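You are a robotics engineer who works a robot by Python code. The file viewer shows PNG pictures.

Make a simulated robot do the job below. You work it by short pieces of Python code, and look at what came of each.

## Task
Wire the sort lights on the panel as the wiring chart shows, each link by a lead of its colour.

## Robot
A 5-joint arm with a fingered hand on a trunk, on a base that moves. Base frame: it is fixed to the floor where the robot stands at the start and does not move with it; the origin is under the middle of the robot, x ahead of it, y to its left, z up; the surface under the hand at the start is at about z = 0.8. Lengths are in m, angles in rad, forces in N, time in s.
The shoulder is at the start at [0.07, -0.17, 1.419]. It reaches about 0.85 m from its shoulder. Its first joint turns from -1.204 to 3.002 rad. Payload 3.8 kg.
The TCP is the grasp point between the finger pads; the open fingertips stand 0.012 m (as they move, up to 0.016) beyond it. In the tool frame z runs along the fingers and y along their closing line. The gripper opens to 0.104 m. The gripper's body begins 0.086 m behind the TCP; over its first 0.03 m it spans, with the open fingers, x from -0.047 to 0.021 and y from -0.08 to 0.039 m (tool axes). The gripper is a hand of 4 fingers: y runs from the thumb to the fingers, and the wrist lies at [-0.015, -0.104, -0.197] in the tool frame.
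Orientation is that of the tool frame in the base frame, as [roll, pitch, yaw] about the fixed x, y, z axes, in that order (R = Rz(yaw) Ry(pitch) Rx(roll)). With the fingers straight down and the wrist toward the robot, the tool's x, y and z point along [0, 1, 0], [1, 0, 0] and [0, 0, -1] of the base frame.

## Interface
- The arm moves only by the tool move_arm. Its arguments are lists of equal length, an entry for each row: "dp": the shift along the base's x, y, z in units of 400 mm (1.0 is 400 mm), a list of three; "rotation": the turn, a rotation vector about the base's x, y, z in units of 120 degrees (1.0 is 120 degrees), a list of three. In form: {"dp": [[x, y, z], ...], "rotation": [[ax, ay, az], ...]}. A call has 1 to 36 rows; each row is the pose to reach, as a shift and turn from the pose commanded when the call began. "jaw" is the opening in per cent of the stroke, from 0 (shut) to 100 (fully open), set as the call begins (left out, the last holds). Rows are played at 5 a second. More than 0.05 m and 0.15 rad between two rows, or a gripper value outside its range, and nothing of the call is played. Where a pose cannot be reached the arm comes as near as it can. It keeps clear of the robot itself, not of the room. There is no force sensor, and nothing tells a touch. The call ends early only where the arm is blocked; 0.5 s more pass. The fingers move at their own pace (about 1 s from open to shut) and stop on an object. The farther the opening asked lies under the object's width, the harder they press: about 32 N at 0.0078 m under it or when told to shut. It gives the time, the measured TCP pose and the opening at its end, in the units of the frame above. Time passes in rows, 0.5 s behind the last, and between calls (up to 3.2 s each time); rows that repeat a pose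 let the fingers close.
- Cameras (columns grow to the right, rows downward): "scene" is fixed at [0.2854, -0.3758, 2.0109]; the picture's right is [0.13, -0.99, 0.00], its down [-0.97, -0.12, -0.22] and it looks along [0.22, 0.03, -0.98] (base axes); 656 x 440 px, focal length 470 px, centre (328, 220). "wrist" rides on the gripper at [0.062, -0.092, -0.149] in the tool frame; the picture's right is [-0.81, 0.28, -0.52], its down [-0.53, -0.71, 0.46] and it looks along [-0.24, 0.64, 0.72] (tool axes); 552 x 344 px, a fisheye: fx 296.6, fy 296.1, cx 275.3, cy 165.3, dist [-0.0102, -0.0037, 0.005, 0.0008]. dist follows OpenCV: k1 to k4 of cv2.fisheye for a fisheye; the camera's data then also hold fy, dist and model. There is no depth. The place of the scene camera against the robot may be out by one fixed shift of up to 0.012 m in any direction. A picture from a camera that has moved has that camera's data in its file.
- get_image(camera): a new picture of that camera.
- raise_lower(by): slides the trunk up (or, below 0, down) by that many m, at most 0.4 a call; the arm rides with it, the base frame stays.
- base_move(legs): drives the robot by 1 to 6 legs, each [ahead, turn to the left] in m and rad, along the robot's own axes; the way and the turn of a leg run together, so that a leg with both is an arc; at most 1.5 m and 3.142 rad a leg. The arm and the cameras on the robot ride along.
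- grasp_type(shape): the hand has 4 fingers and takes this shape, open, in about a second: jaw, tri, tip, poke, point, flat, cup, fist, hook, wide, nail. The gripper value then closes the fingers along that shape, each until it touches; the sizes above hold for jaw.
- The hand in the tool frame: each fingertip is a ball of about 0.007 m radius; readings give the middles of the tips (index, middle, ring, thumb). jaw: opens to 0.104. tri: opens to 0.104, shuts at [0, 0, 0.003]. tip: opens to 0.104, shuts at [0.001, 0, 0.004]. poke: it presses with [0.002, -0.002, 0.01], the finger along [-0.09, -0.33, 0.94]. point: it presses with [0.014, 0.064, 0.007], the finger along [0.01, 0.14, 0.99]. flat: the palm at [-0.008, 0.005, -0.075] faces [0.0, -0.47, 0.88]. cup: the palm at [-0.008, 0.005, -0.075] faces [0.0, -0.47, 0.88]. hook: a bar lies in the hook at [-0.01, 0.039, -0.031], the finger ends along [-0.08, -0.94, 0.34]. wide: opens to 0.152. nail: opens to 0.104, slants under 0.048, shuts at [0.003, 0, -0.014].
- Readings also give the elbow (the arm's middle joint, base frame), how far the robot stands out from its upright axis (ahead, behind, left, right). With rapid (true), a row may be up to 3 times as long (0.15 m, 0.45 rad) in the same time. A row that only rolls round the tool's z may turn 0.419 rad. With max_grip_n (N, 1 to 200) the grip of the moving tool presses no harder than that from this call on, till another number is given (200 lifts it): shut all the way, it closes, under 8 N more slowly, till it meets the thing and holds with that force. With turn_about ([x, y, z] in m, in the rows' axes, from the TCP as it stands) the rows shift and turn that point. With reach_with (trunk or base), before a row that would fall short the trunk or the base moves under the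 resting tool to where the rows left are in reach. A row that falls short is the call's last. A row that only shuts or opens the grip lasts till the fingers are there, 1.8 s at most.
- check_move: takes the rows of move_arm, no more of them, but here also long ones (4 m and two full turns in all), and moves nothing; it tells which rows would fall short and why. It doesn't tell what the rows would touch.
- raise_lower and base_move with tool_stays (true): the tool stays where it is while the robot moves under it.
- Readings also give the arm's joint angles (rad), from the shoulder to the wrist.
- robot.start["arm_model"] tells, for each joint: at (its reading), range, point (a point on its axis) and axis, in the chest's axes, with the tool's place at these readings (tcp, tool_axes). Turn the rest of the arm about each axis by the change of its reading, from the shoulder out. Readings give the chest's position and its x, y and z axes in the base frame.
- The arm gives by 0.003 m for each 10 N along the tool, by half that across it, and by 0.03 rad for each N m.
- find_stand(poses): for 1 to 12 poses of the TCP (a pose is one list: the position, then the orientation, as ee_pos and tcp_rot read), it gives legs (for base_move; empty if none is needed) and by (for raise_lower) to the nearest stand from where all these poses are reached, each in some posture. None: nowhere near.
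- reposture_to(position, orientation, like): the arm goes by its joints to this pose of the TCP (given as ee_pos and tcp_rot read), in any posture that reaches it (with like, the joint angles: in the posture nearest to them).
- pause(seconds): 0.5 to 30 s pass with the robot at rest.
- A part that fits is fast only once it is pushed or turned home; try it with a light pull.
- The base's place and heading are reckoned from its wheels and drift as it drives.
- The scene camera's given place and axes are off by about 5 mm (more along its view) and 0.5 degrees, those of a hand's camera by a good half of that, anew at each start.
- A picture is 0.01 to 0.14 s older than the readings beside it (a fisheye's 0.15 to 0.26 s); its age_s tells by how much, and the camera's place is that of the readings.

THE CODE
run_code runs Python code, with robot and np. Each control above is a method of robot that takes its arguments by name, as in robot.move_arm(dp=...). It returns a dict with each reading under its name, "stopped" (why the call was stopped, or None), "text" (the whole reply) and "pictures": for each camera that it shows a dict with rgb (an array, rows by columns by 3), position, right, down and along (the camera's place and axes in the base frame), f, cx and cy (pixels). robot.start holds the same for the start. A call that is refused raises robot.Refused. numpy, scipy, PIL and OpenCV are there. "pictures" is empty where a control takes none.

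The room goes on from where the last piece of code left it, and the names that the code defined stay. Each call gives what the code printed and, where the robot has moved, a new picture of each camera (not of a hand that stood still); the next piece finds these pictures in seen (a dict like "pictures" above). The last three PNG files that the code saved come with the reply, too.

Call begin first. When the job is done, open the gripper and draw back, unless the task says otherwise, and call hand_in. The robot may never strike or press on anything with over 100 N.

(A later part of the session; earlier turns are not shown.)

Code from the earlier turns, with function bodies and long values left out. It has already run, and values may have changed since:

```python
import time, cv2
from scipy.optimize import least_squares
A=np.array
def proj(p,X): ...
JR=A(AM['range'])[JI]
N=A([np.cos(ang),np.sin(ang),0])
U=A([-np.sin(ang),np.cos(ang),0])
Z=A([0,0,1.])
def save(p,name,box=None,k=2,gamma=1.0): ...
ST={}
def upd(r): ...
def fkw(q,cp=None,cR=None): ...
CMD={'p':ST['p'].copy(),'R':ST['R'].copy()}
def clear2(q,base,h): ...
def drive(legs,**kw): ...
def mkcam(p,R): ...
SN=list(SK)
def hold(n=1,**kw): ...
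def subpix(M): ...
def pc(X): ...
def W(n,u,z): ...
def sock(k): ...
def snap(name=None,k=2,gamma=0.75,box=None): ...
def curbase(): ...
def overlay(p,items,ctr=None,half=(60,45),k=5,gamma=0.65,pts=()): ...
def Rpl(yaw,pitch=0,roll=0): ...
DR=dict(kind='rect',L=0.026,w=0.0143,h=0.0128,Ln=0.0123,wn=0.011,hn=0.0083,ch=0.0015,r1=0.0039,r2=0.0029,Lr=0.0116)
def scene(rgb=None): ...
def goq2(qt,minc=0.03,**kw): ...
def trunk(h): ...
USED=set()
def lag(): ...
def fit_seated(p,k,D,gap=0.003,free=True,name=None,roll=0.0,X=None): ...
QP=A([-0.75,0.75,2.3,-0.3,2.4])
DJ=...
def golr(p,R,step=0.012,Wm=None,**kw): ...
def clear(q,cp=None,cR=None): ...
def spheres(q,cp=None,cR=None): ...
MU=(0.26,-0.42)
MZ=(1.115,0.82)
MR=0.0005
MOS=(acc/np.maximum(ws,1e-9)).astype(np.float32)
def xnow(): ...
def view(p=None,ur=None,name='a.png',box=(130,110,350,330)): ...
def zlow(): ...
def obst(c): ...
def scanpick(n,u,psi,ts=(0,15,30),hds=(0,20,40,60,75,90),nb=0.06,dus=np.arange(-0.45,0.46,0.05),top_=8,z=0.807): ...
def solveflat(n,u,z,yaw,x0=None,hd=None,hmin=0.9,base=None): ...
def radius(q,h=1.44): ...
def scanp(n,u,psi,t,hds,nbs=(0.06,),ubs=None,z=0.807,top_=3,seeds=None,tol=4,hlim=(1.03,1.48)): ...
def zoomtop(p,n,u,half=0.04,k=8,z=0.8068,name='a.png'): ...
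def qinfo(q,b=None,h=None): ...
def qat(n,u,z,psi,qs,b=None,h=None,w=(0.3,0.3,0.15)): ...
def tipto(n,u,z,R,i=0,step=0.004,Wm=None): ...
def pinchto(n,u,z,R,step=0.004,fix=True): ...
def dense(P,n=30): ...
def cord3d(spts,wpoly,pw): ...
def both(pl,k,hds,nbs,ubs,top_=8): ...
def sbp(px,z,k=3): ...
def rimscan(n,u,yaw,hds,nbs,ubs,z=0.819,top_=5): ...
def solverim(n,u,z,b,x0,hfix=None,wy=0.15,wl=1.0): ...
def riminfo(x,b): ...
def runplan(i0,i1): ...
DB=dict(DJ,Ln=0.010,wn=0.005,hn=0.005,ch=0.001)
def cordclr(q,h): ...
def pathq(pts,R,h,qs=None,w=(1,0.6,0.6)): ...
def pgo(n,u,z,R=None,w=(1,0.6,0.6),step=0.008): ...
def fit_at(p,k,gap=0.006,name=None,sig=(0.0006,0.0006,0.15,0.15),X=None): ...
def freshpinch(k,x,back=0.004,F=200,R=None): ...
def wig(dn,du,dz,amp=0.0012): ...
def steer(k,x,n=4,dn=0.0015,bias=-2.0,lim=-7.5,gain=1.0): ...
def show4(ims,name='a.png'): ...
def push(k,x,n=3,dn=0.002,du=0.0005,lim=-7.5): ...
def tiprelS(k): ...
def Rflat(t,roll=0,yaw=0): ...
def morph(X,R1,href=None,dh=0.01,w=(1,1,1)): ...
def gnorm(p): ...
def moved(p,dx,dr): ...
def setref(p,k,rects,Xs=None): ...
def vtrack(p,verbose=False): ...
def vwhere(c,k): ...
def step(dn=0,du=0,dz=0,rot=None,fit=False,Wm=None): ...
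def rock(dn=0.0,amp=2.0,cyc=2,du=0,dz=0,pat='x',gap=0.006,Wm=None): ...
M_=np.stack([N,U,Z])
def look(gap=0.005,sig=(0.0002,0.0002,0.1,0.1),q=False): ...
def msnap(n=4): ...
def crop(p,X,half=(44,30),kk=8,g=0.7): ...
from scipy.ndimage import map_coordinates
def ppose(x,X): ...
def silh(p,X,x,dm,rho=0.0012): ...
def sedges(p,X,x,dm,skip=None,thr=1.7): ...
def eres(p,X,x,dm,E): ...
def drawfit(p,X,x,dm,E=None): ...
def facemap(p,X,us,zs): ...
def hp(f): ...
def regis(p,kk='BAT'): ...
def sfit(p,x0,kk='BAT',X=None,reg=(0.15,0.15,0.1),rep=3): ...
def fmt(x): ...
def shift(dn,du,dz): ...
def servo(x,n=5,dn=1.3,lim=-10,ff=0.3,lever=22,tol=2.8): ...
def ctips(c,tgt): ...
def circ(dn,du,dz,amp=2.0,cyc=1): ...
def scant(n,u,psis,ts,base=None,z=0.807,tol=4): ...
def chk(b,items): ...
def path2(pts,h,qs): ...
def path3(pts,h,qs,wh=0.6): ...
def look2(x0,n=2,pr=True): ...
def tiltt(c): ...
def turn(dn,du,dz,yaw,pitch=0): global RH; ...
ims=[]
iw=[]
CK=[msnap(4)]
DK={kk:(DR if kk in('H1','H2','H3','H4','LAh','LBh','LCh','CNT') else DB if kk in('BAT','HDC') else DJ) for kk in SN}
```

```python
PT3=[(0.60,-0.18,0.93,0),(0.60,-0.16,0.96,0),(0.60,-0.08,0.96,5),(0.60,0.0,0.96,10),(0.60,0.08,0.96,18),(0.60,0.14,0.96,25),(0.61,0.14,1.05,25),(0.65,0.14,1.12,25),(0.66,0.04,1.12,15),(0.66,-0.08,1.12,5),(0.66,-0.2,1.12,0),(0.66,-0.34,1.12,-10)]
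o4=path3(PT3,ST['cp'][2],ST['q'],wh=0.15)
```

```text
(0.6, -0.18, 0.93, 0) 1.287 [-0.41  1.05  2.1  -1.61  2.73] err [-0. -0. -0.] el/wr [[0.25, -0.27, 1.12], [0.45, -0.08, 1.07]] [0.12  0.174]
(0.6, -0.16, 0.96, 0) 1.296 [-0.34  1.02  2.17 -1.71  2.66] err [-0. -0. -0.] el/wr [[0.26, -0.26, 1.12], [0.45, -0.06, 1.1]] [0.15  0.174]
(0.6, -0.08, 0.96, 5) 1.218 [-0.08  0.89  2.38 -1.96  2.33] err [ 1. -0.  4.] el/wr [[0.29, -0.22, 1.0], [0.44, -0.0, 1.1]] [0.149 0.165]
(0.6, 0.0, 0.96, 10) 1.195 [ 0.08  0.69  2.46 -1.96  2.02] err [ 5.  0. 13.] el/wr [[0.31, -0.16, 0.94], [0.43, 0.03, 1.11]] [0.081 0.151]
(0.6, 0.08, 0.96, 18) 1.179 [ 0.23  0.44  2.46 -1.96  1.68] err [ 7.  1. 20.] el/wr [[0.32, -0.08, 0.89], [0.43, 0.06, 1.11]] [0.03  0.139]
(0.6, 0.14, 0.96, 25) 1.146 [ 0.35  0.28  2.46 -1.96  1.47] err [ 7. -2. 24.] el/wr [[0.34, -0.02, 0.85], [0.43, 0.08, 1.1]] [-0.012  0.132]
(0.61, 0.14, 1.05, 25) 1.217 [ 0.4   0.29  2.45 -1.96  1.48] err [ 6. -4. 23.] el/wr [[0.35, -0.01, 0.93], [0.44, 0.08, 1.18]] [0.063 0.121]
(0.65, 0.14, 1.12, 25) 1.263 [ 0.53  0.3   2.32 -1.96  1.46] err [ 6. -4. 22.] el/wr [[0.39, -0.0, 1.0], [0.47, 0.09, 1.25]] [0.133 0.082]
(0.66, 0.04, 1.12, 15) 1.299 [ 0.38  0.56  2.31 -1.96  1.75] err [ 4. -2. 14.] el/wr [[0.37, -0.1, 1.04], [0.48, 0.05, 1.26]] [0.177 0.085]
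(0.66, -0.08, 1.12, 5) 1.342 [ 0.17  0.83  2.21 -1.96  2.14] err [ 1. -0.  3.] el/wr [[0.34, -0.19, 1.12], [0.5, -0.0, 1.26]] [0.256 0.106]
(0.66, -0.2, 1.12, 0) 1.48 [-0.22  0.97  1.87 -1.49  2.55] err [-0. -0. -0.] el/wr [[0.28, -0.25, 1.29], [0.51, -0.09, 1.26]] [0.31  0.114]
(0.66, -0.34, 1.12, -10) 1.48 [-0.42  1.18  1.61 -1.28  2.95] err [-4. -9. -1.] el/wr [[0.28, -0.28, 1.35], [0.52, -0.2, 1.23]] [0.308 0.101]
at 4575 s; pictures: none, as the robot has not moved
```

```python
def cordgap(q,cp):
    cc,r=spheres(q,cp,ST['cR']); P_=pc(cc); lim=np.interp(P_[:,2]-r,[0.80,0.87,0.95,1.02,1.05,1.13],[0.57,0.60,0.66,0.69,0.74,0.76]); return (lim-P_[:,0]-r).min()
def viewq(cam,tgt,qs,hs,px=(165,175)):
    def f(x):
        cp=ST['cp'].copy(); cp[2]=x[5]; a_,B,pp=fkw(x[:5],cp); c=mkcam(a_,B); cl=A(clear(x[:5],cp))
        return np.r_[(c['position']-W(*cam))*40,(proj(c,A([W(*tgt)]))[0]-px)/60,100*np.minimum(cl-0.06,0),150*min(cordgap(x[:5],cp)-0.025,0),0.25*(x[:5]-qs),1.5*(x[5]-hs)]
    lo,hi=np.r_[JR[:,0]+.1,1.15],np.r_[JR[:,1]-.1,1.48]; x=least_squares(f,np.clip(np.r_[qs,hs],lo+1e-3,hi-1e-3),bounds=(lo,hi)).x
    cp=ST['cp'].copy(); cp[2]=x[5]; a_,B,pp=fkw(x[:5],cp); c=mkcam(a_,B); print(cam,'h',round(x[5],2),np.round(x[:5],2),'cam',np.round(pc(c['position'])[0],2),'px',np.round(proj(c,A([W(*tgt)]))[0]),'tcp',np.round(pc(a_)[0],2),np.round(clear(x[:5],cp),2),round(cordgap(x[:5],cp),3)); return x[5],x[:5]
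VS=[((0.58,-0.05,1.10),(0.779,-0.11,0.88)),((0.60,0.06,1.12),(0.779,0.0,0.88)),((0.60,0.20,1.12),(0.779,0.15,0.88)),((0.66,0.22,1.24),(0.779,0.17,0.99)),((0.66,0.08,1.24),(0.779,0.03,0.99)),((0.66,-0.08,1.24),(0.779,-0.13,0.99)),((0.66,-0.27,1.24),(0.779,-0.32,0.99))]
o5=[]; q,hh=ST['q'],ST['cp'][2]
for cam,tg in VS: hh,q=viewq(cam,tg,q,hh); o5.append((hh,q))
hq=[(ST['cp'][2],ST['q'])]+o5
for (h0,q0_),(h1,q1) in zip(hq,hq[1:]):
    m=9;m2=9
    for f_ in np.linspace(0,1,8):
        for dh in (-0.02,0.0):
            cp=ST['cp'].copy(); cp[2]=h0+(h1-h0)*f_+dh; qq=q0_+(q1-q0_)*f_; m=min(m,cordgap(qq,cp)); m2=min(m2,min(clear(qq,cp)))
    print(round(m,3),round(m2,3),end=' | ')
```

```text
(0.58, -0.05, 1.1) h 1.36 [-0.2   0.73  1.87 -1.3   2.35] cam [ 0.58 -0.05  1.1 ] px [162. 177.] tcp [ 0.64 -0.1   0.93] [0.11 0.12 0.6  0.35] 0.025
(0.6, 0.06, 1.12) h 1.29 [ 0.13  0.6   2.04 -1.72  1.57] cam [0.6  0.06 1.12] px [167. 173.] tcp [ 0.65 -0.02  0.96] [0.14 0.09 0.66 0.29] 0.025
(0.6, 0.2, 1.12) h 1.25 [ 0.41  0.23  1.99 -1.91  1.14] cam [0.6  0.18 1.13] px [216. 119.] tcp [0.64 0.14 0.95] [0.1  0.09 0.81 0.16] 0.024
(0.66, 0.22, 1.24) h 1.38 [ 0.54  0.17  1.71 -1.91  1.27] cam [0.66 0.2  1.24] px [217. 122.] tcp [0.67 0.17 1.06] [0.22 0.06 0.84 0.23] 0.077
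(0.66, 0.08, 1.24) h 1.39 [ 0.39  0.49  1.83 -1.9   1.38] cam [0.66 0.08 1.24] px [165. 175.] tcp [0.68 0.   1.07] [0.25 0.06 0.72 0.33] 0.077
(0.66, -0.08, 1.24) h 1.48 [ 0.17  0.56  1.6  -1.62  2.7 ] cam [ 0.66 -0.07  1.23] px [185. 215.] tcp [ 0.69 -0.1   1.05] [0.21 0.06 0.68 0.42] 0.062
(0.66, -0.27, 1.24) h 1.48 [-0.12  0.99  1.23 -0.89  2.49] cam [ 0.65 -0.25  1.22] px [209. 286.] tcp [ 0.71 -0.35  1.07] [0.25 0.06 0.45 0.59] 0.046
-0.004 0.072 | 0.005 0.085 | 0.002 0.075 | 0.01 0.059 | 0.039 0.059 | 0.028 0.06 | -0.002 0.054 |
at 4575 s; pictures: none, as the robot has not moved
```

```python
pgo(0.60,-0.18,0.925)
for hh,q in o5:
    up=min(1.485,max(ST['cp'][2],hh)+0.05)
    ok=trunk(up) and goq2(q,minc=0.04) and trunk(hh); hold(1); CK.append(msnap(4))
    if not ok: print('halt'); break
print(len(CK)); g_=lambda v:(255*(v['rgb']/255.)**0.75).astype(np.uint8)
save(np.vstack([np.hstack([g_(CK[2]),g_(CK[3])]),np.hstack([g_(CK[4]),g_(CK[5])])]),'a.png',k=1.4,gamma=1); save(np.vstack([np.hstack([g_(CK[6]),g_(CK[7])]),np.hstack([g_(CK[8]),0*g_(CK[5])])]),'b.png',k=1.4,gamma=1)
```

```text
9
at 4617 s; pictures: scene, wrist, a.png, b.png
```

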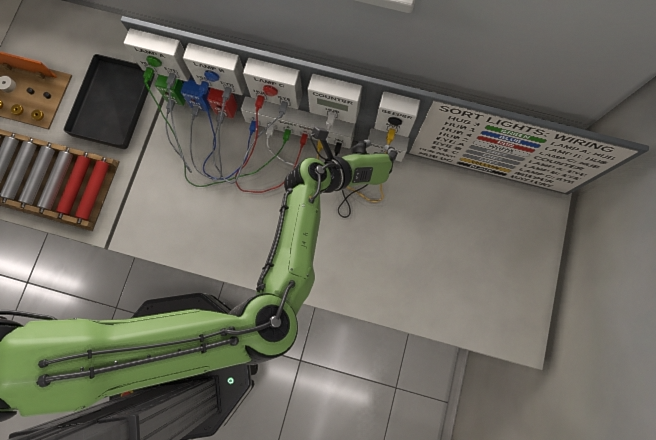

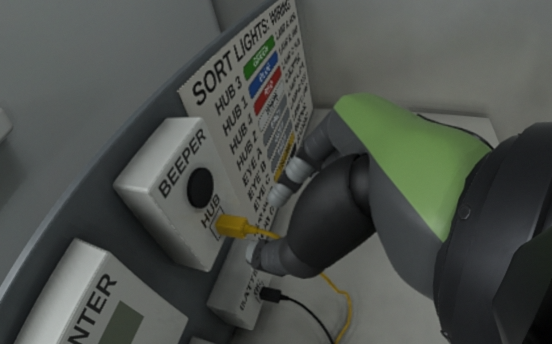

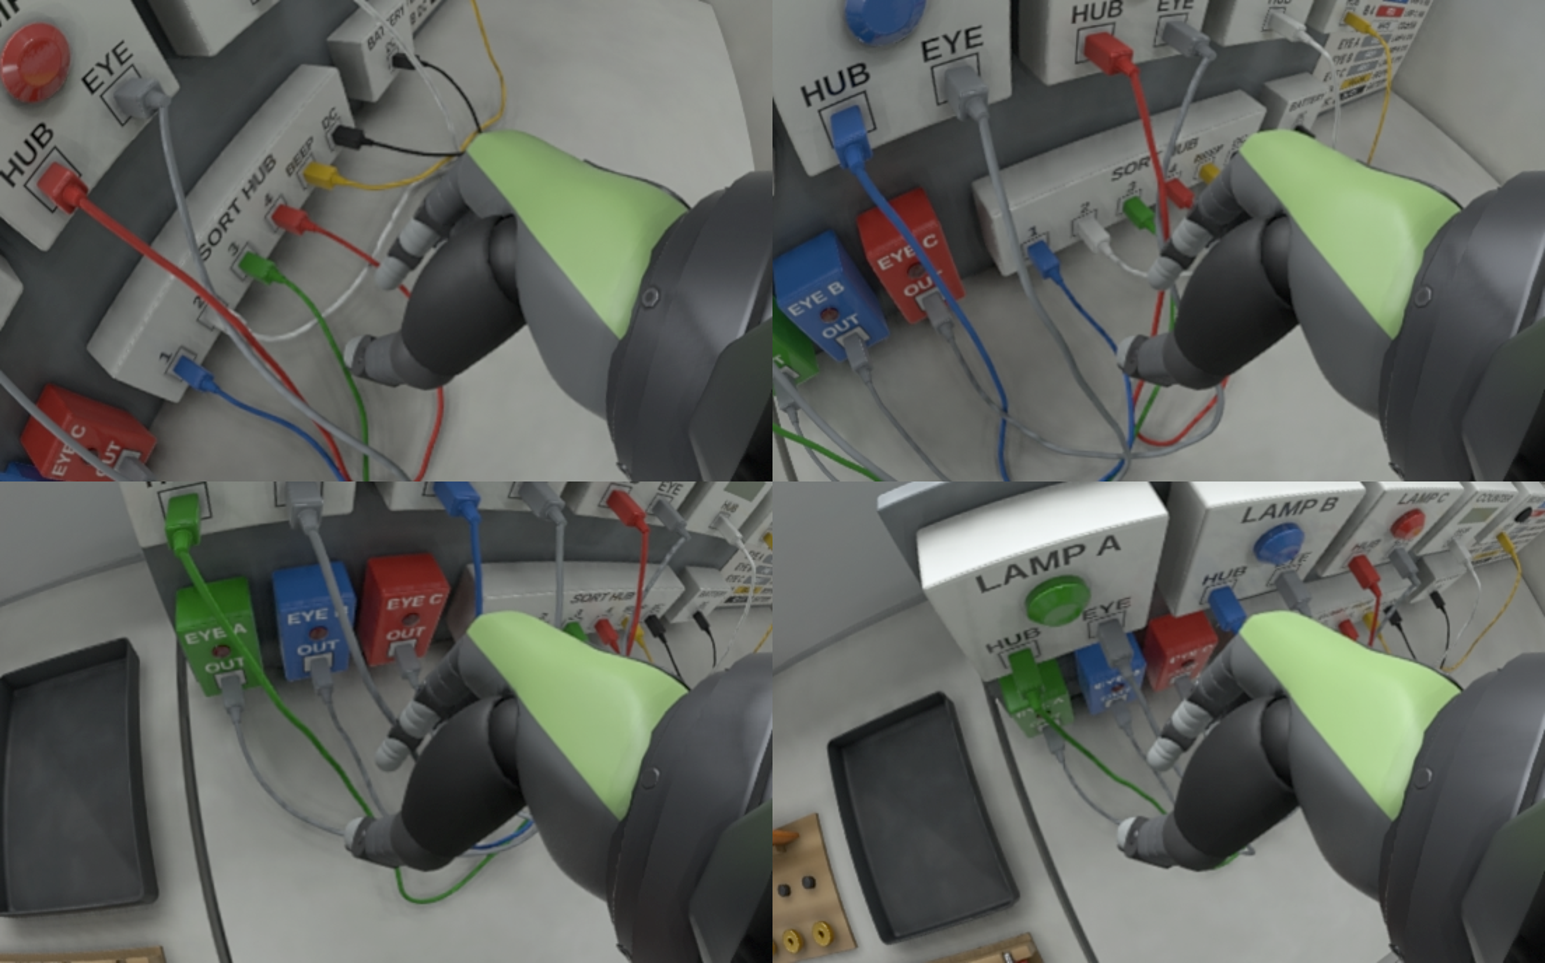

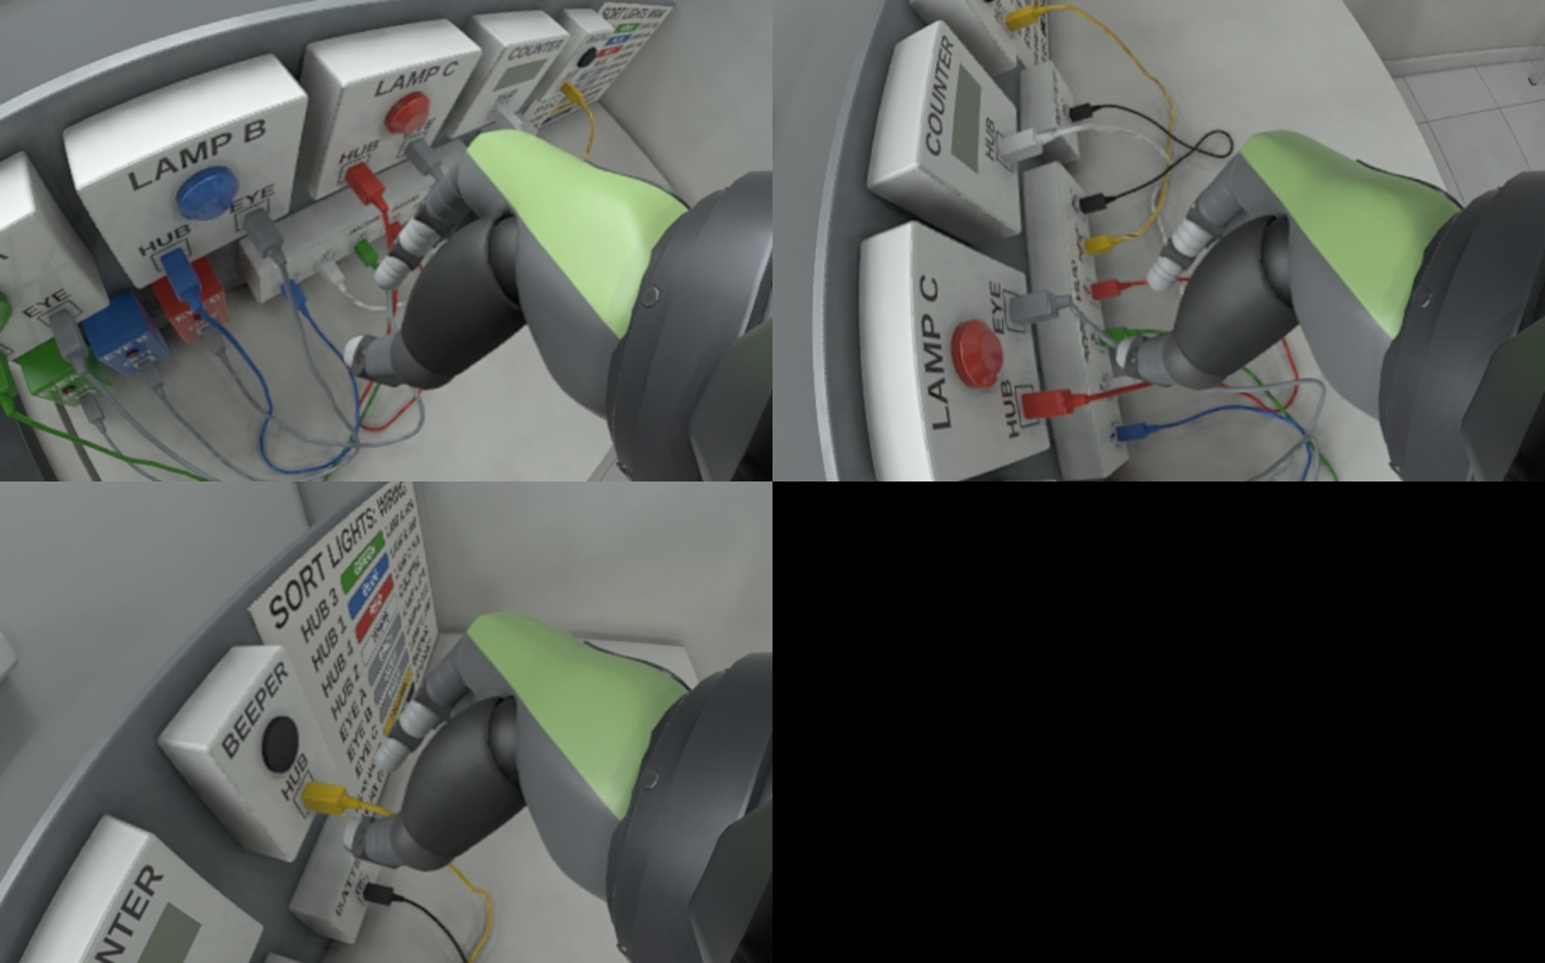

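```python
def regM(p,kk,sr=0.008):
    u0,z0=pc(sock(kk))[0][1:]; cx=int(round((MU[0]-u0)/MR)); cy=int(round((MZ[0]-z0)/MR)); hw=34; r0,r1=cy-54,cy-17; Tm=MOS[r0:r1,cx-hw:cx+hw].astype(np.float32); S=int(sr/MR); P_=S+24
    us_=MU[0]-np.arange(cx-hw-P_,cx+hw+P_)*MR-u0; zs_=MZ[0]-np.arange(r0-P_,r1+P_)*MR-z0
    g=facemap(p,sock(kk),us_,zs_).astype(np.float32); g=g/np.maximum(cv2.GaussianBlur(g,(0,0),12),10); g=g[24:-24,24:-24]
    i,j,s_=subpix(cv2.matchTemplate(g,Tm,cv2.TM_CCOEFF_NORMED)); return sock(kk)-(i-S)*MR*U-(j-S)*MR*Z,s_
BV={'LAh':[5,4],'LAe':[5,6],'LBh':[6,3],'LBe':[6,3],'LCh':[7,6],'LCe':[7,2],'CNT':[7,0],'BEEP':[8,1],'EA':[4,6],'EB':[3,4],'EC':[3,4],'H1':[2,3],'H2':[3,6],'H3':[0,1],'H4':[0,1],'HB':[0,1],'HDC':[0,1],'BAT':[0,8]}
tiles=[]
for kk,vs in BV.items():
    for j,vi in enumerate(vs):
        v=CK[vi]
        try:
            X,s_=regM(v,kk); print('  v%d reg %.2f'%(vi,s_),end=' ')
            if s_<0.45: print(kk,'label not seen'); 
            else: x_,_=fit_seated(v,kk,DK[kk],gap=0.0005,X=X,roll=0.22 if kk=='BAT' else 0)
        except Exception as e_: print(kk,'err',e_); continue
        if j==0:
            Rb=np.stack([N,U,Z],1)@Rpl(0,0,0.22 if kk=='BAT' else 0); im=overlay(v,[(X-N*DK[kk]['L']/2,Rb,DK[kk])],half=(25,25),k=5); cv2.putText(im,kk,(4,18),0,0.6,(255,255,0),2); tiles.append(im)
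while len(tiles)%6: tiles.append(tiles[0]*0)
save(np.vstack([np.hstack(tiles[i:i+6]) for i in range(0,len(tiles),6)]),'a.png',k=1,gamma=1)
```

```text
v5 reg 0.89 LAh gap mm 0.1 off [0.2 0. ] pitch,yaw [-0.   0.3] cost 0.34
  v4 reg 0.26 LAh label not seen
  v5 reg 0.81 LAe gap mm 0.3 off [ 0.1 -0.1] pitch,yaw [-0.6 -0.3] cost 0.37
  v6 reg 0.89 LAe gap mm 0.8 off [0.3 0.1] pitch,yaw [-0.1  0.1] cost 0.49
  v6 reg 0.88 LBh gap mm -0.0 off [ 0.3 -0. ] pitch,yaw [ 0.1 -0.2] cost 0.36
  v3 reg 0.94 LBh gap mm -0.0 off [-0.1  0. ] pitch,yaw [-1.9 -0.3] cost 0.3
  v6 reg 0.81 LBe gap mm 0.0 off [-0.1 -0.1] pitch,yaw [ 0.2 -0.3] cost 0.16
  v3 reg 0.97 LBe gap mm 0.9 off [-0.1  0. ] pitch,yaw [-1.1 -0.5] cost 0.26
  v7 reg 0.89 LCh gap mm -0.0 off [ 0.4 -0.2] pitch,yaw [-0.4 -0.2] cost 0.26
  v6 reg 0.81 LCh gap mm -0.7 off [-0.1  0.1] pitch,yaw [-0.3 -0.2] cost 0.24
  v7 reg 0.86 LCe gap mm 0.4 off [ 0.  -0.1] pitch,yaw [-0.5 -0. ] cost 0.23
  v2 reg 0.88 LCe gap mm 0.8 off [-0.1  0. ] pitch,yaw [-0.9 -0.2] cost 0.24
  v7 reg 0.88 CNT gap mm 0.5 off [-0.4  0.3] pitch,yaw [-0.   0.5] cost 0.18
  v0 reg 0.75 CNT gap mm 1.7 off [-0.1  0.7] pitch,yaw [-0.3  0.5] cost 0.24
  v8 reg 0.83 BEEP gap mm 0.1 off [ 0.3 -0.3] pitch,yaw [-0.5 -0.9] cost 0.19
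  v1 reg 0.10 BEEP label not seen
  v4 reg 0.96 EA gap mm 0.8 off [-0.2 -0. ] pitch,yaw [-0.1  0.6] cost 0.2
  v6 reg 0.68 EA gap mm 0.0 off [-0.1  0. ] pitch,yaw [-0.   0.4] cost 0.19
  v3 reg 0.98 EB gap mm 0.7 off [ 0.  -0.1] pitch,yaw [0.1 0.3] cost 0.32
  v4 reg 0.96 EB gap mm 0.5 off [0. 0.] pitch,yaw [0. 0.] cost 0.29
  v3 reg 0.85 EC gap mm 0.8 off [0.1 0. ] pitch,yaw [ 0.  -0.4] cost 0.24
  v4 reg 0.94 EC gap mm 0.5 off [ 0.5 -0.1] pitch,yaw [-0.2 -1.1] cost 0.3
  v2 reg 0.94 H1 gap mm 0.8 off [ 0. -0.] pitch,yaw [-0.1  0.4] cost 0.23
  v3 reg 0.88 H1 gap mm 0.9 off [ 0.1 -0. ] pitch,yaw [ 0.1 -0.1] cost 0.2
  v3 reg 0.90 H2 gap mm 0.3 off [-0.  0.] pitch,yaw [0.  0.2] cost 0.15
  v6 reg 0.63 H2 gap mm 1.0 off [-0.1  0. ] pitch,yaw [0.1 0.3] cost 0.13
  v0 reg 0.89 H3 gap mm -0.3 off [ 0.4 -0. ] pitch,yaw [-1.3 -0.2] cost 0.23
  v1 reg 0.90 H3 gap mm -0.3 off [ 0.4 -0. ] pitch,yaw [-1.  -0.3] cost 0.28
  v0 reg 0.91 H4 gap mm -0.2 off [ 0.2 -0.1] pitch,yaw [-0.2 -0.4] cost 0.26
  v1 reg 0.92 H4 gap mm -0.1 off [0.2 0. ] pitch,yaw [-0.2 -0.5] cost 0.35
  v0 reg 0.90 HB gap mm 0.4 off [0.1 0. ] pitch,yaw [-0.2  0.5] cost 0.21
  v1 reg 0.93 HB gap mm 0.5 off [0. 0.] pitch,yaw [-0.1  0.1] cost 0.32
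  v0 reg 0.93 HDC gap mm 0.4 off [ 0.5 -0.5] pitch,yaw [-0.2  0. ] cost 0.2
  v1 reg 0.93 HDC gap mm 0.4 off [ 0.5 -0.5] pitch,yaw [-0.6  0.2] cost 0.27
  v0 reg 0.89 BAT gap mm 0.1 off [ 0.5 -0.7] pitch,yaw [ 0.2 -1.2] cost 0.31
  v8 reg 0.65 BAT gap mm 0.5 off [ 0.5 -0.1] pitch,yaw [-0.3 -0.6] cost 0.15
at 4617 s; pictures: a.png
```

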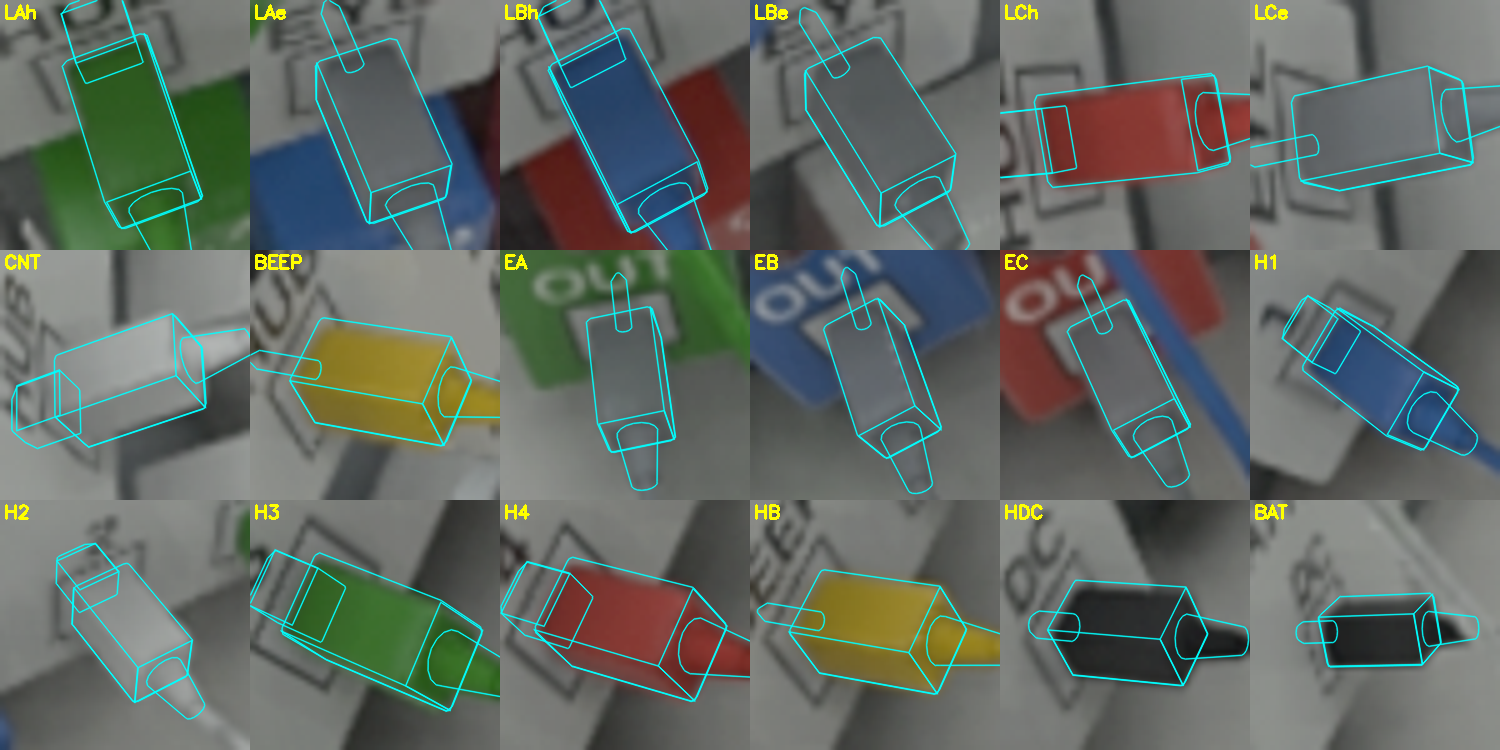

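```python
for vi,ks in ((2,('H1','H3','H4','HB')),(3,('EC','H1','H2','H3')),(7,('H1','H4','HB','HDC')),(6,('H1','H2','H3'))):
    v=CK[vi]; o_=[]
    for kk in ks:
        X,s_=regM(v,kk); o_.append((kk,np.round(M_@(X-sock(kk))*1e3,1)[1:].tolist(),round(float(s_),2)))
    print(vi,o_)
def tile(vi,kk,X=None,half=22,kk_=8):
    v=CK[vi]; X=regM(v,kk)[0] if X is None else X; a_=crop(v,X-0.012*N,half=(half,half),kk=kk_,g=0.9); o=proj(v,A([X-0.012*N]))[0]-half; D=DK[kk]
    for dn in (0,-D['L']):
        P_=A([X+dn*N+sa*D['w']/2*U+sb*D['h']/2*Z for sa,sb in((-1,-1),(-1,1),(1,1),(1,-1))]); b_=a_
        for u_ in proj(v,P_): cv2.circle(a_,tuple(np.round((u_-o)*kk_).astype(int).tolist()),2,(255,255,0),-1)
    cv2.putText(a_,kk+' v%d'%vi,(4,18),0,0.6,(255,0,255),2); return a_
save(np.vstack([np.hstack([tile(2,'H1'),tile(2,'H3'),tile(2,'H4'),tile(3,'H1')]),np.hstack([tile(7,'CNT'),tile(0,'CNT',half=44,kk_=4),tile(7,'LCh'),tile(3,'H2')])]),'a.png',k=1,gamma=1)
```

```text
2 [('H1', [-0.8, 2.7], 0.94), ('H3', [-0.3, 1.9], 0.96), ('H4', [-0.1, 2.0], 0.95), ('HB', [0.1, 2.3], 0.79)]
3 [('EC', [-1.1, -1.0], 0.85), ('H1', [-1.0, -0.8], 0.88), ('H2', [-1.3, -1.0], 0.9), ('H3', [-1.7, -1.3], 0.9)]
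7 [('H1', [-0.4, -2.3], 0.75), ('H4', [-0.9, -0.5], 0.68), ('HB', [-2.6, -1.9], 0.35), ('HDC', [-0.9, -1.5], 0.42)]
6 [('H1', [3.0, 8.0], -1.0), ('H2', [1.8, 4.9], 0.63), ('H3', [3.3, 5.1], 0.57)]
at 4617 s; pictures: a.png
```

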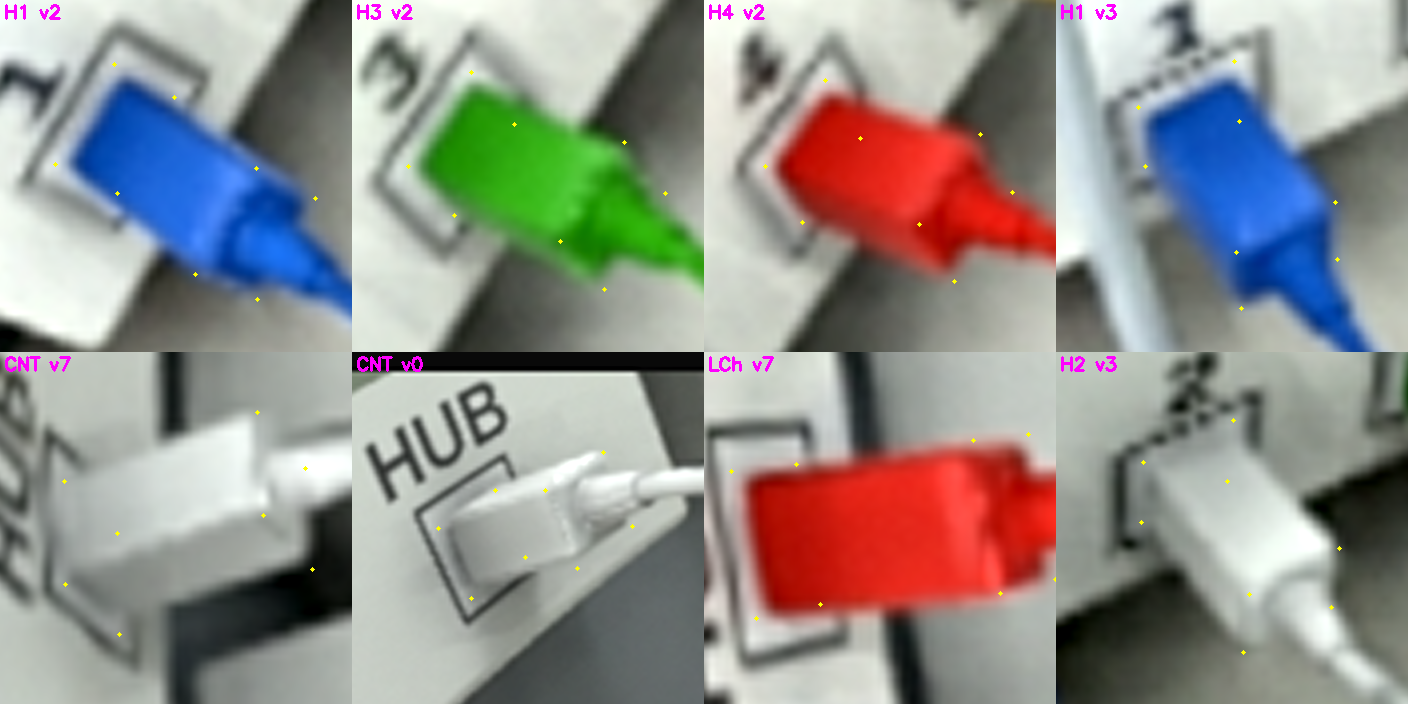

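```python
def edgegap(vi,kk,pr=True):
    v=CK[vi] if isinstance(vi,int) else vi; X=regM(v,kk)[0]; zs_=np.arange(0.015,-0.002,-0.0001); us_=np.arange(-0.004,0.0031,0.0005)
    P=X+us_[None,:,None]*U+zs_[:,None,None]*Z; uv=proj(v,P.reshape(-1,3)); Y=v['rgbf']@A([0.299,0.587,0.114]); f=map_coordinates(Y,uv[:,::-1].T,order=3).reshape(len(zs_),-1).mean(1)
    i0=np.argmin(np.where(zs_>0.0092,f,1e9)); seg=(zs_<zs_[i0])&(zs_>0.006); i1=np.argmax(np.where(seg,f,-1)); lo=np.median(f[zs_<0.001]); half=(f[i1]+lo)/2
    i2=i1+np.argmax(f[i1:]<half); d=v['position']-X; el=d[2]/-(d@N)
    return round((zs_[i0]-zs_[i2])*1e3,1),round(el,2)
for vi,ks in ((2,('H1','H3','H4','HB','HDC')),(3,('H1','H3','EB','EC')),(4,('EA','EB','EC')),(0,('H3','H4','HB','HDC')),(6,('LAe','LBh','LBe','LCh','LCe')),(7,('LCh','LCe')),(5,('LAh','LAe','LBh'))):
    print(vi,[(kk,*map(float,edgegap(vi,kk))) for kk in ks])
```

```text
2 [('H1', 4.2, 1.23), ('H3', 5.2, 1.24), ('H4', 5.3, 1.24), ('HB', 5.3, 1.24), ('HDC', 5.7, 1.24)]
3 [('H1', 10.7, 1.49), ('H3', 10.0, 1.49), ('EB', 5.9, 1.49), ('EC', 6.4, 1.49)]
4 [('EA', 7.2, 1.52), ('EB', 6.4, 1.52), ('EC', 6.5, 1.52)]
0 [('H3', 4.7, 1.19), ('H4', 5.2, 1.19), ('HB', 3.8, 1.19), ('HDC', 5.6, 1.19)]
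6 [('LAe', 4.7, 1.92), ('LBh', 5.5, 1.92), ('LBe', 5.0, 1.92), ('LCh', 10.1, 1.92), ('LCe', 6.2, 1.92)]
7 [('LCh', 5.3, 1.79), ('LCe', 4.7, 1.79)]
5 [('LAh', 5.3, 1.93), ('LAe', 4.9, 1.93), ('LBh', 10.0, 1.93)]
at 4617 s; pictures: none, as the robot has not moved
```

```python
hh,q=viewq((0.52,-0.48,1.20),(0.84,-0.60,0.95),ST['q'],ST['cp'][2],px=(175,130))
hh2,q2=viewq((0.52,0.10,1.15),(0.66,0.08,0.85),A([0.13,0.6,2.04,-1.72,1.57]),1.35,px=(150,190))
golr(CMD['p']-0.05*N+0.02*Z,CMD['R'],step=0.015,Wm=np.eye(3)); ok=goq2(q,minc=0.04) and trunk(hh); hold(1); vc=msnap(4)
us_=np.arange(-0.40,-0.92,-0.0004); zs_=np.arange(1.15,0.79,-0.0004); P=W(0.835,0,0)+us_[None,:,None]*U+zs_[:,None,None]*Z; uv=proj(vc,P.reshape(-1,3)).reshape(len(zs_),len(us_),2).astype(np.float32)
save(cv2.remap(vc['rgb'],uv[...,0],uv[...,1],cv2.INTER_CUBIC),'a.png',k=1,gamma=0.6)
```

```text
(0.52, -0.48, 1.2) h 1.39 [-0.78  1.37  0.58  0.37  2.9 ] cam [ 0.52 -0.48  1.2 ] px [174. 132.] tcp [ 0.6  -0.54  1.04] [0.22 0.15 0.24 0.71] 0.12
(0.52, 0.1, 1.15) h 1.35 [ 0.01  0.48  2.24 -1.87  1.3 ] cam [0.52 0.1  1.15] px [151. 190.] tcp [0.56 0.02 0.98] [0.16 0.17 0.68 0.27] 0.125
at 4624 s; pictures: scene, wrist, a.png
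```

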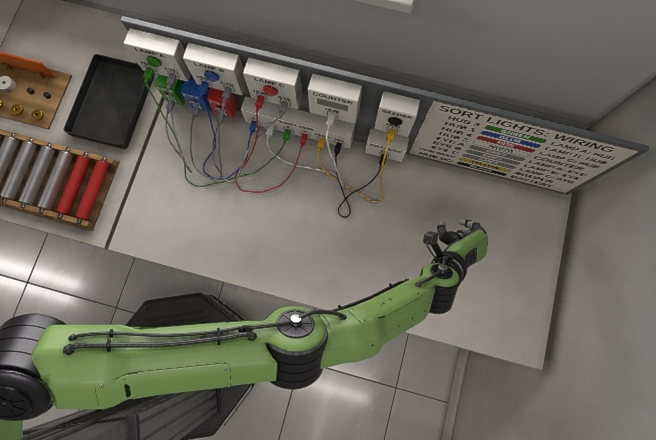

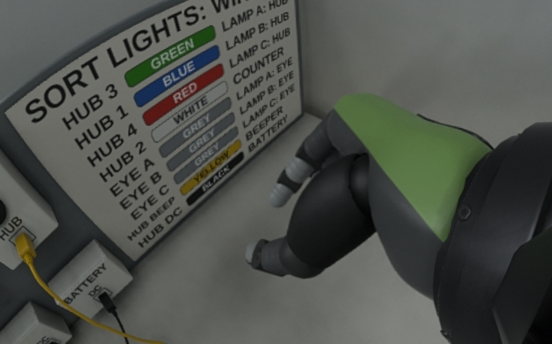

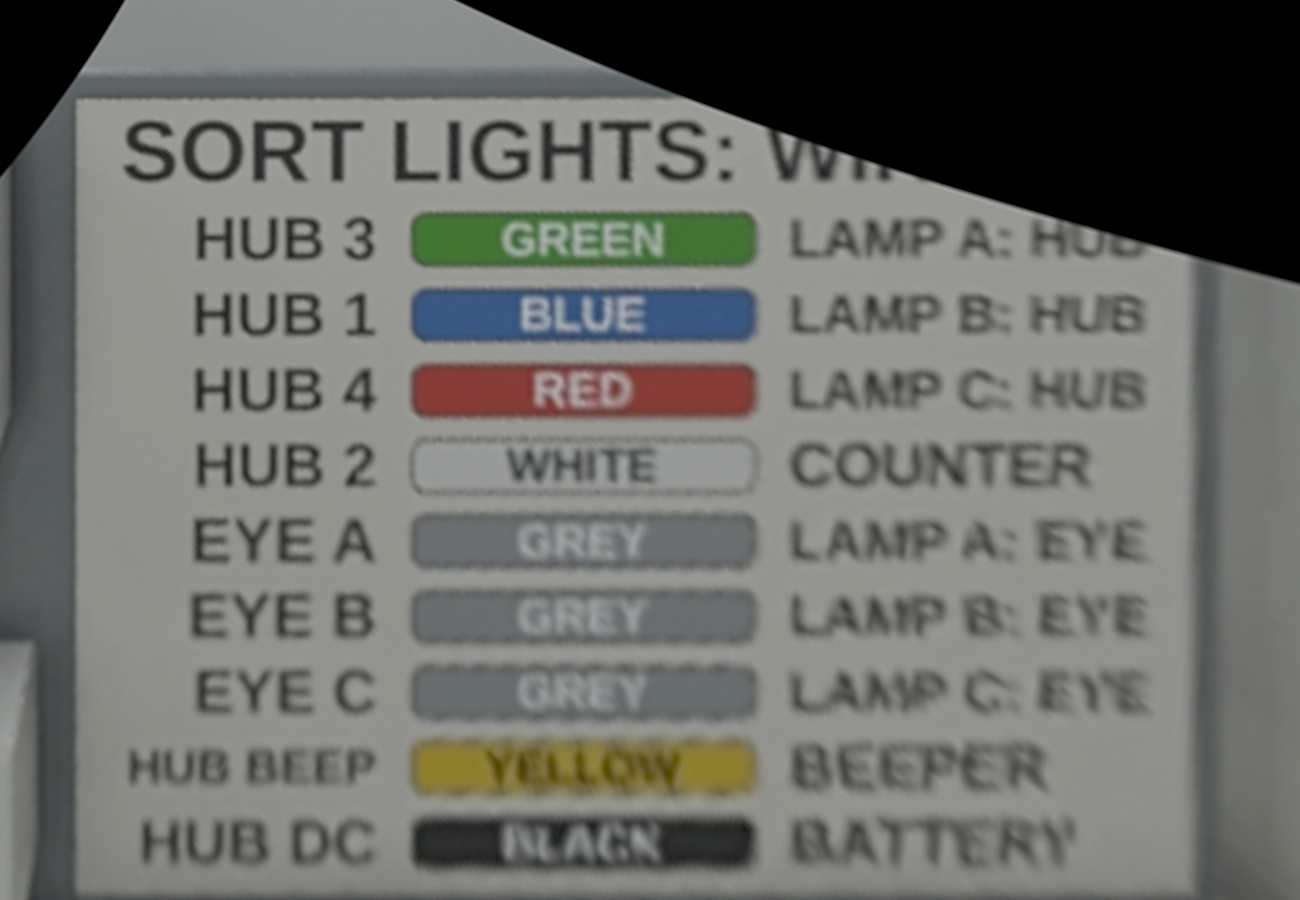

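```python
ok=trunk(1.46) and goq2(q2,minc=0.05) and trunk(hh2); hold(1); vg=msnap(4); save(vg['rgb'][:,:400],'a.png',k=3,gamma=0.8)
hh3,q3=viewq((0.48,0.03,1.12),(0.64,0.08,0.85),q2,hh2,px=(130,180))
ok=ok and goq2(q3,minc=0.05) and trunk(hh3); hold(1); vg2=msnap(4); save(vg2['rgb'][:,:400],'b.png',k=3,gamma=0.8); print(ok)
```

```text
(0.48, 0.03, 1.12) h 1.47 [-0.37  0.48  1.9  -1.11  1.64] cam [0.48 0.03 1.12] px [127. 184.] tcp [ 0.52 -0.02  0.94] [0.12 0.21 0.64 0.29] 0.139
end too near -0.002
False
at 4635 s; pictures: scene, wrist, a.png, b.png
```

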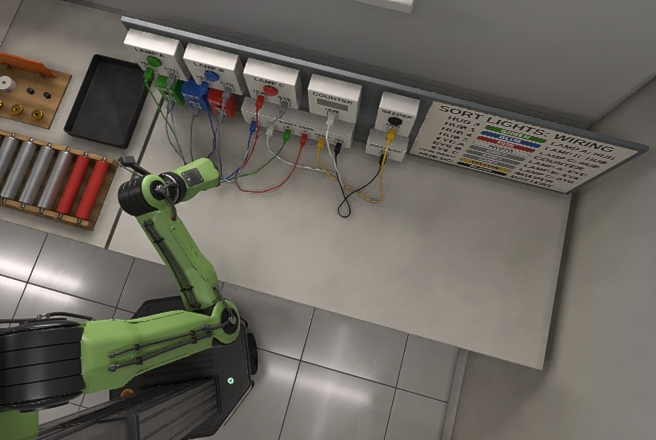

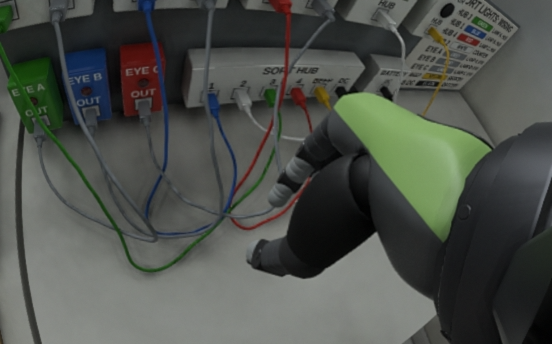

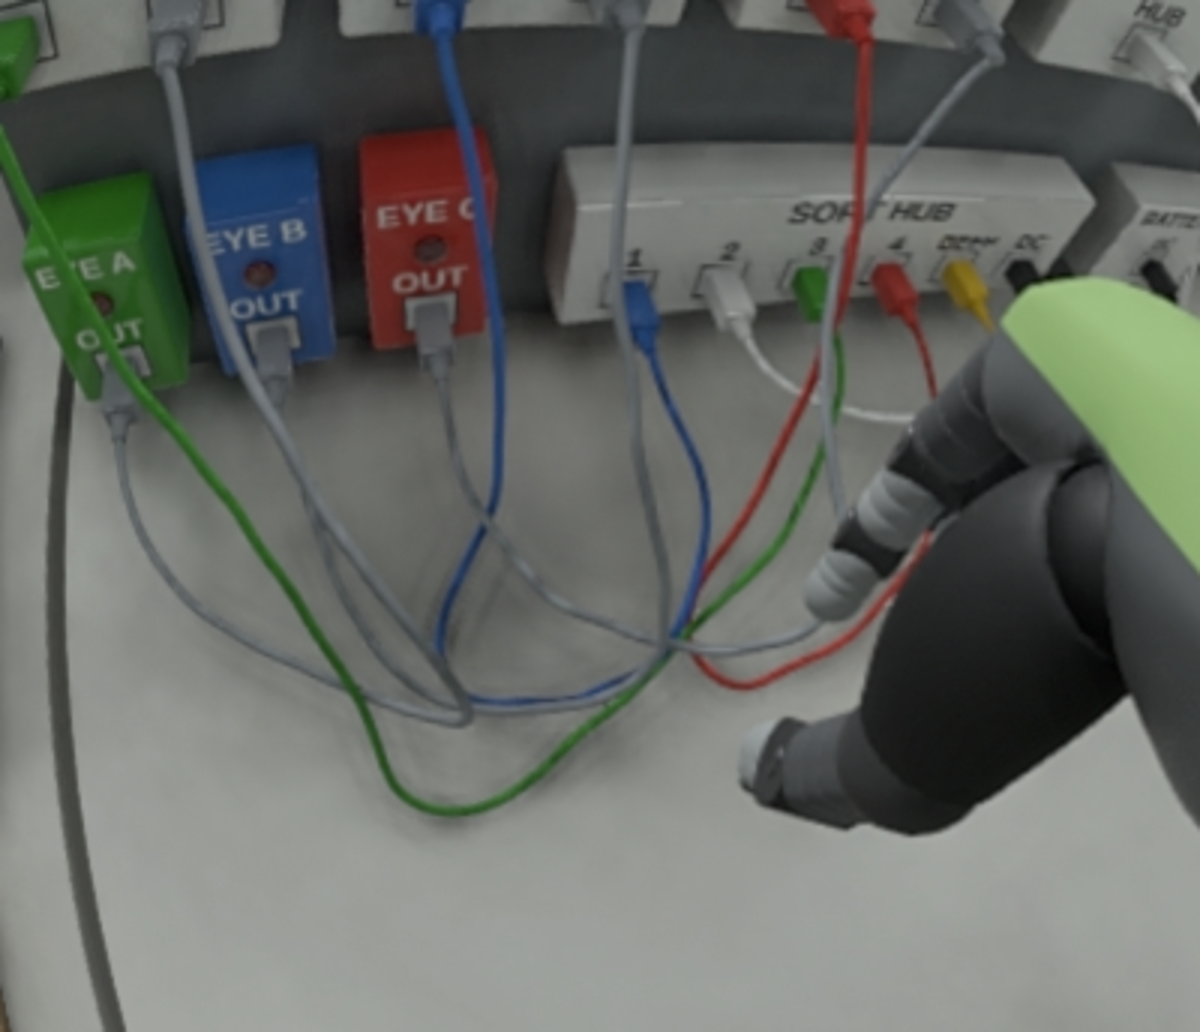

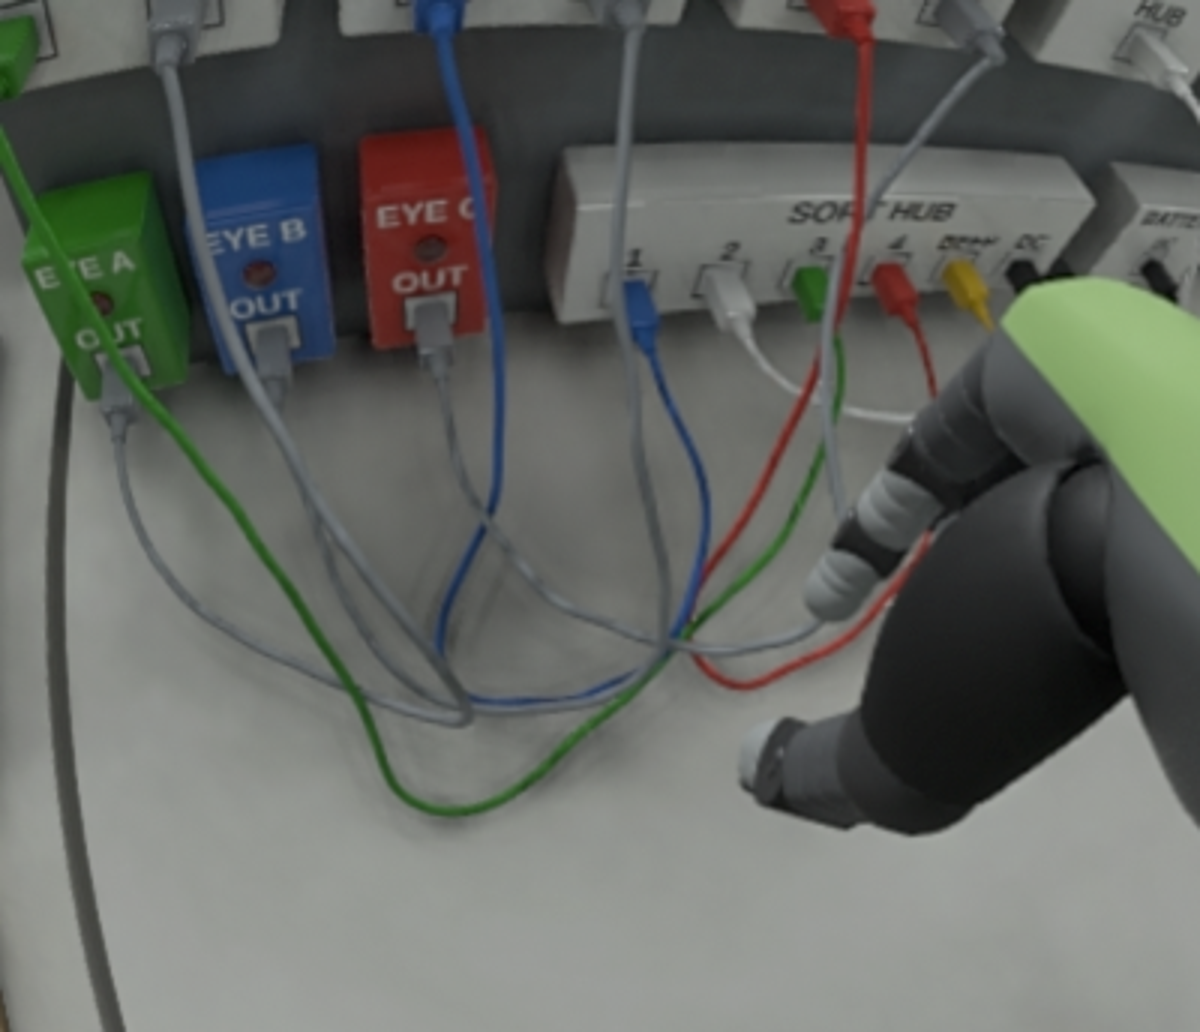

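```python
ok=trunk(1.47) and goq2(QP,minc=0.06); hold(5,jaw=100); print(ok,pc(ST['p']),ST['r']['grip_width'])
print(np.round(clear2(ST['q'],A(curbase())+A([-0.12*np.cos(0.38),-0.12*np.sin(0.38),0]),ST['cp'][2]),2))
drive([[-0.12,0]]); r=upd(robot.pause(seconds=5)); s_=scene(); print(pc(ST['p']),ST['r']['grip_width'])
s0_=robot.start['pictures']['scene']['rgb']; save(np.vstack([s0_,s_['rgb']]),'a.png',k=2,gamma=0.9)
```

```text
True [[0.4574 0.1109 1.1328]] 0.0984
[0.29 0.38 0.49 0.35]
[[0.3472 0.0623 1.1329]] 0.0984
at 4655 s; pictures: scene, wrist, a.png
```

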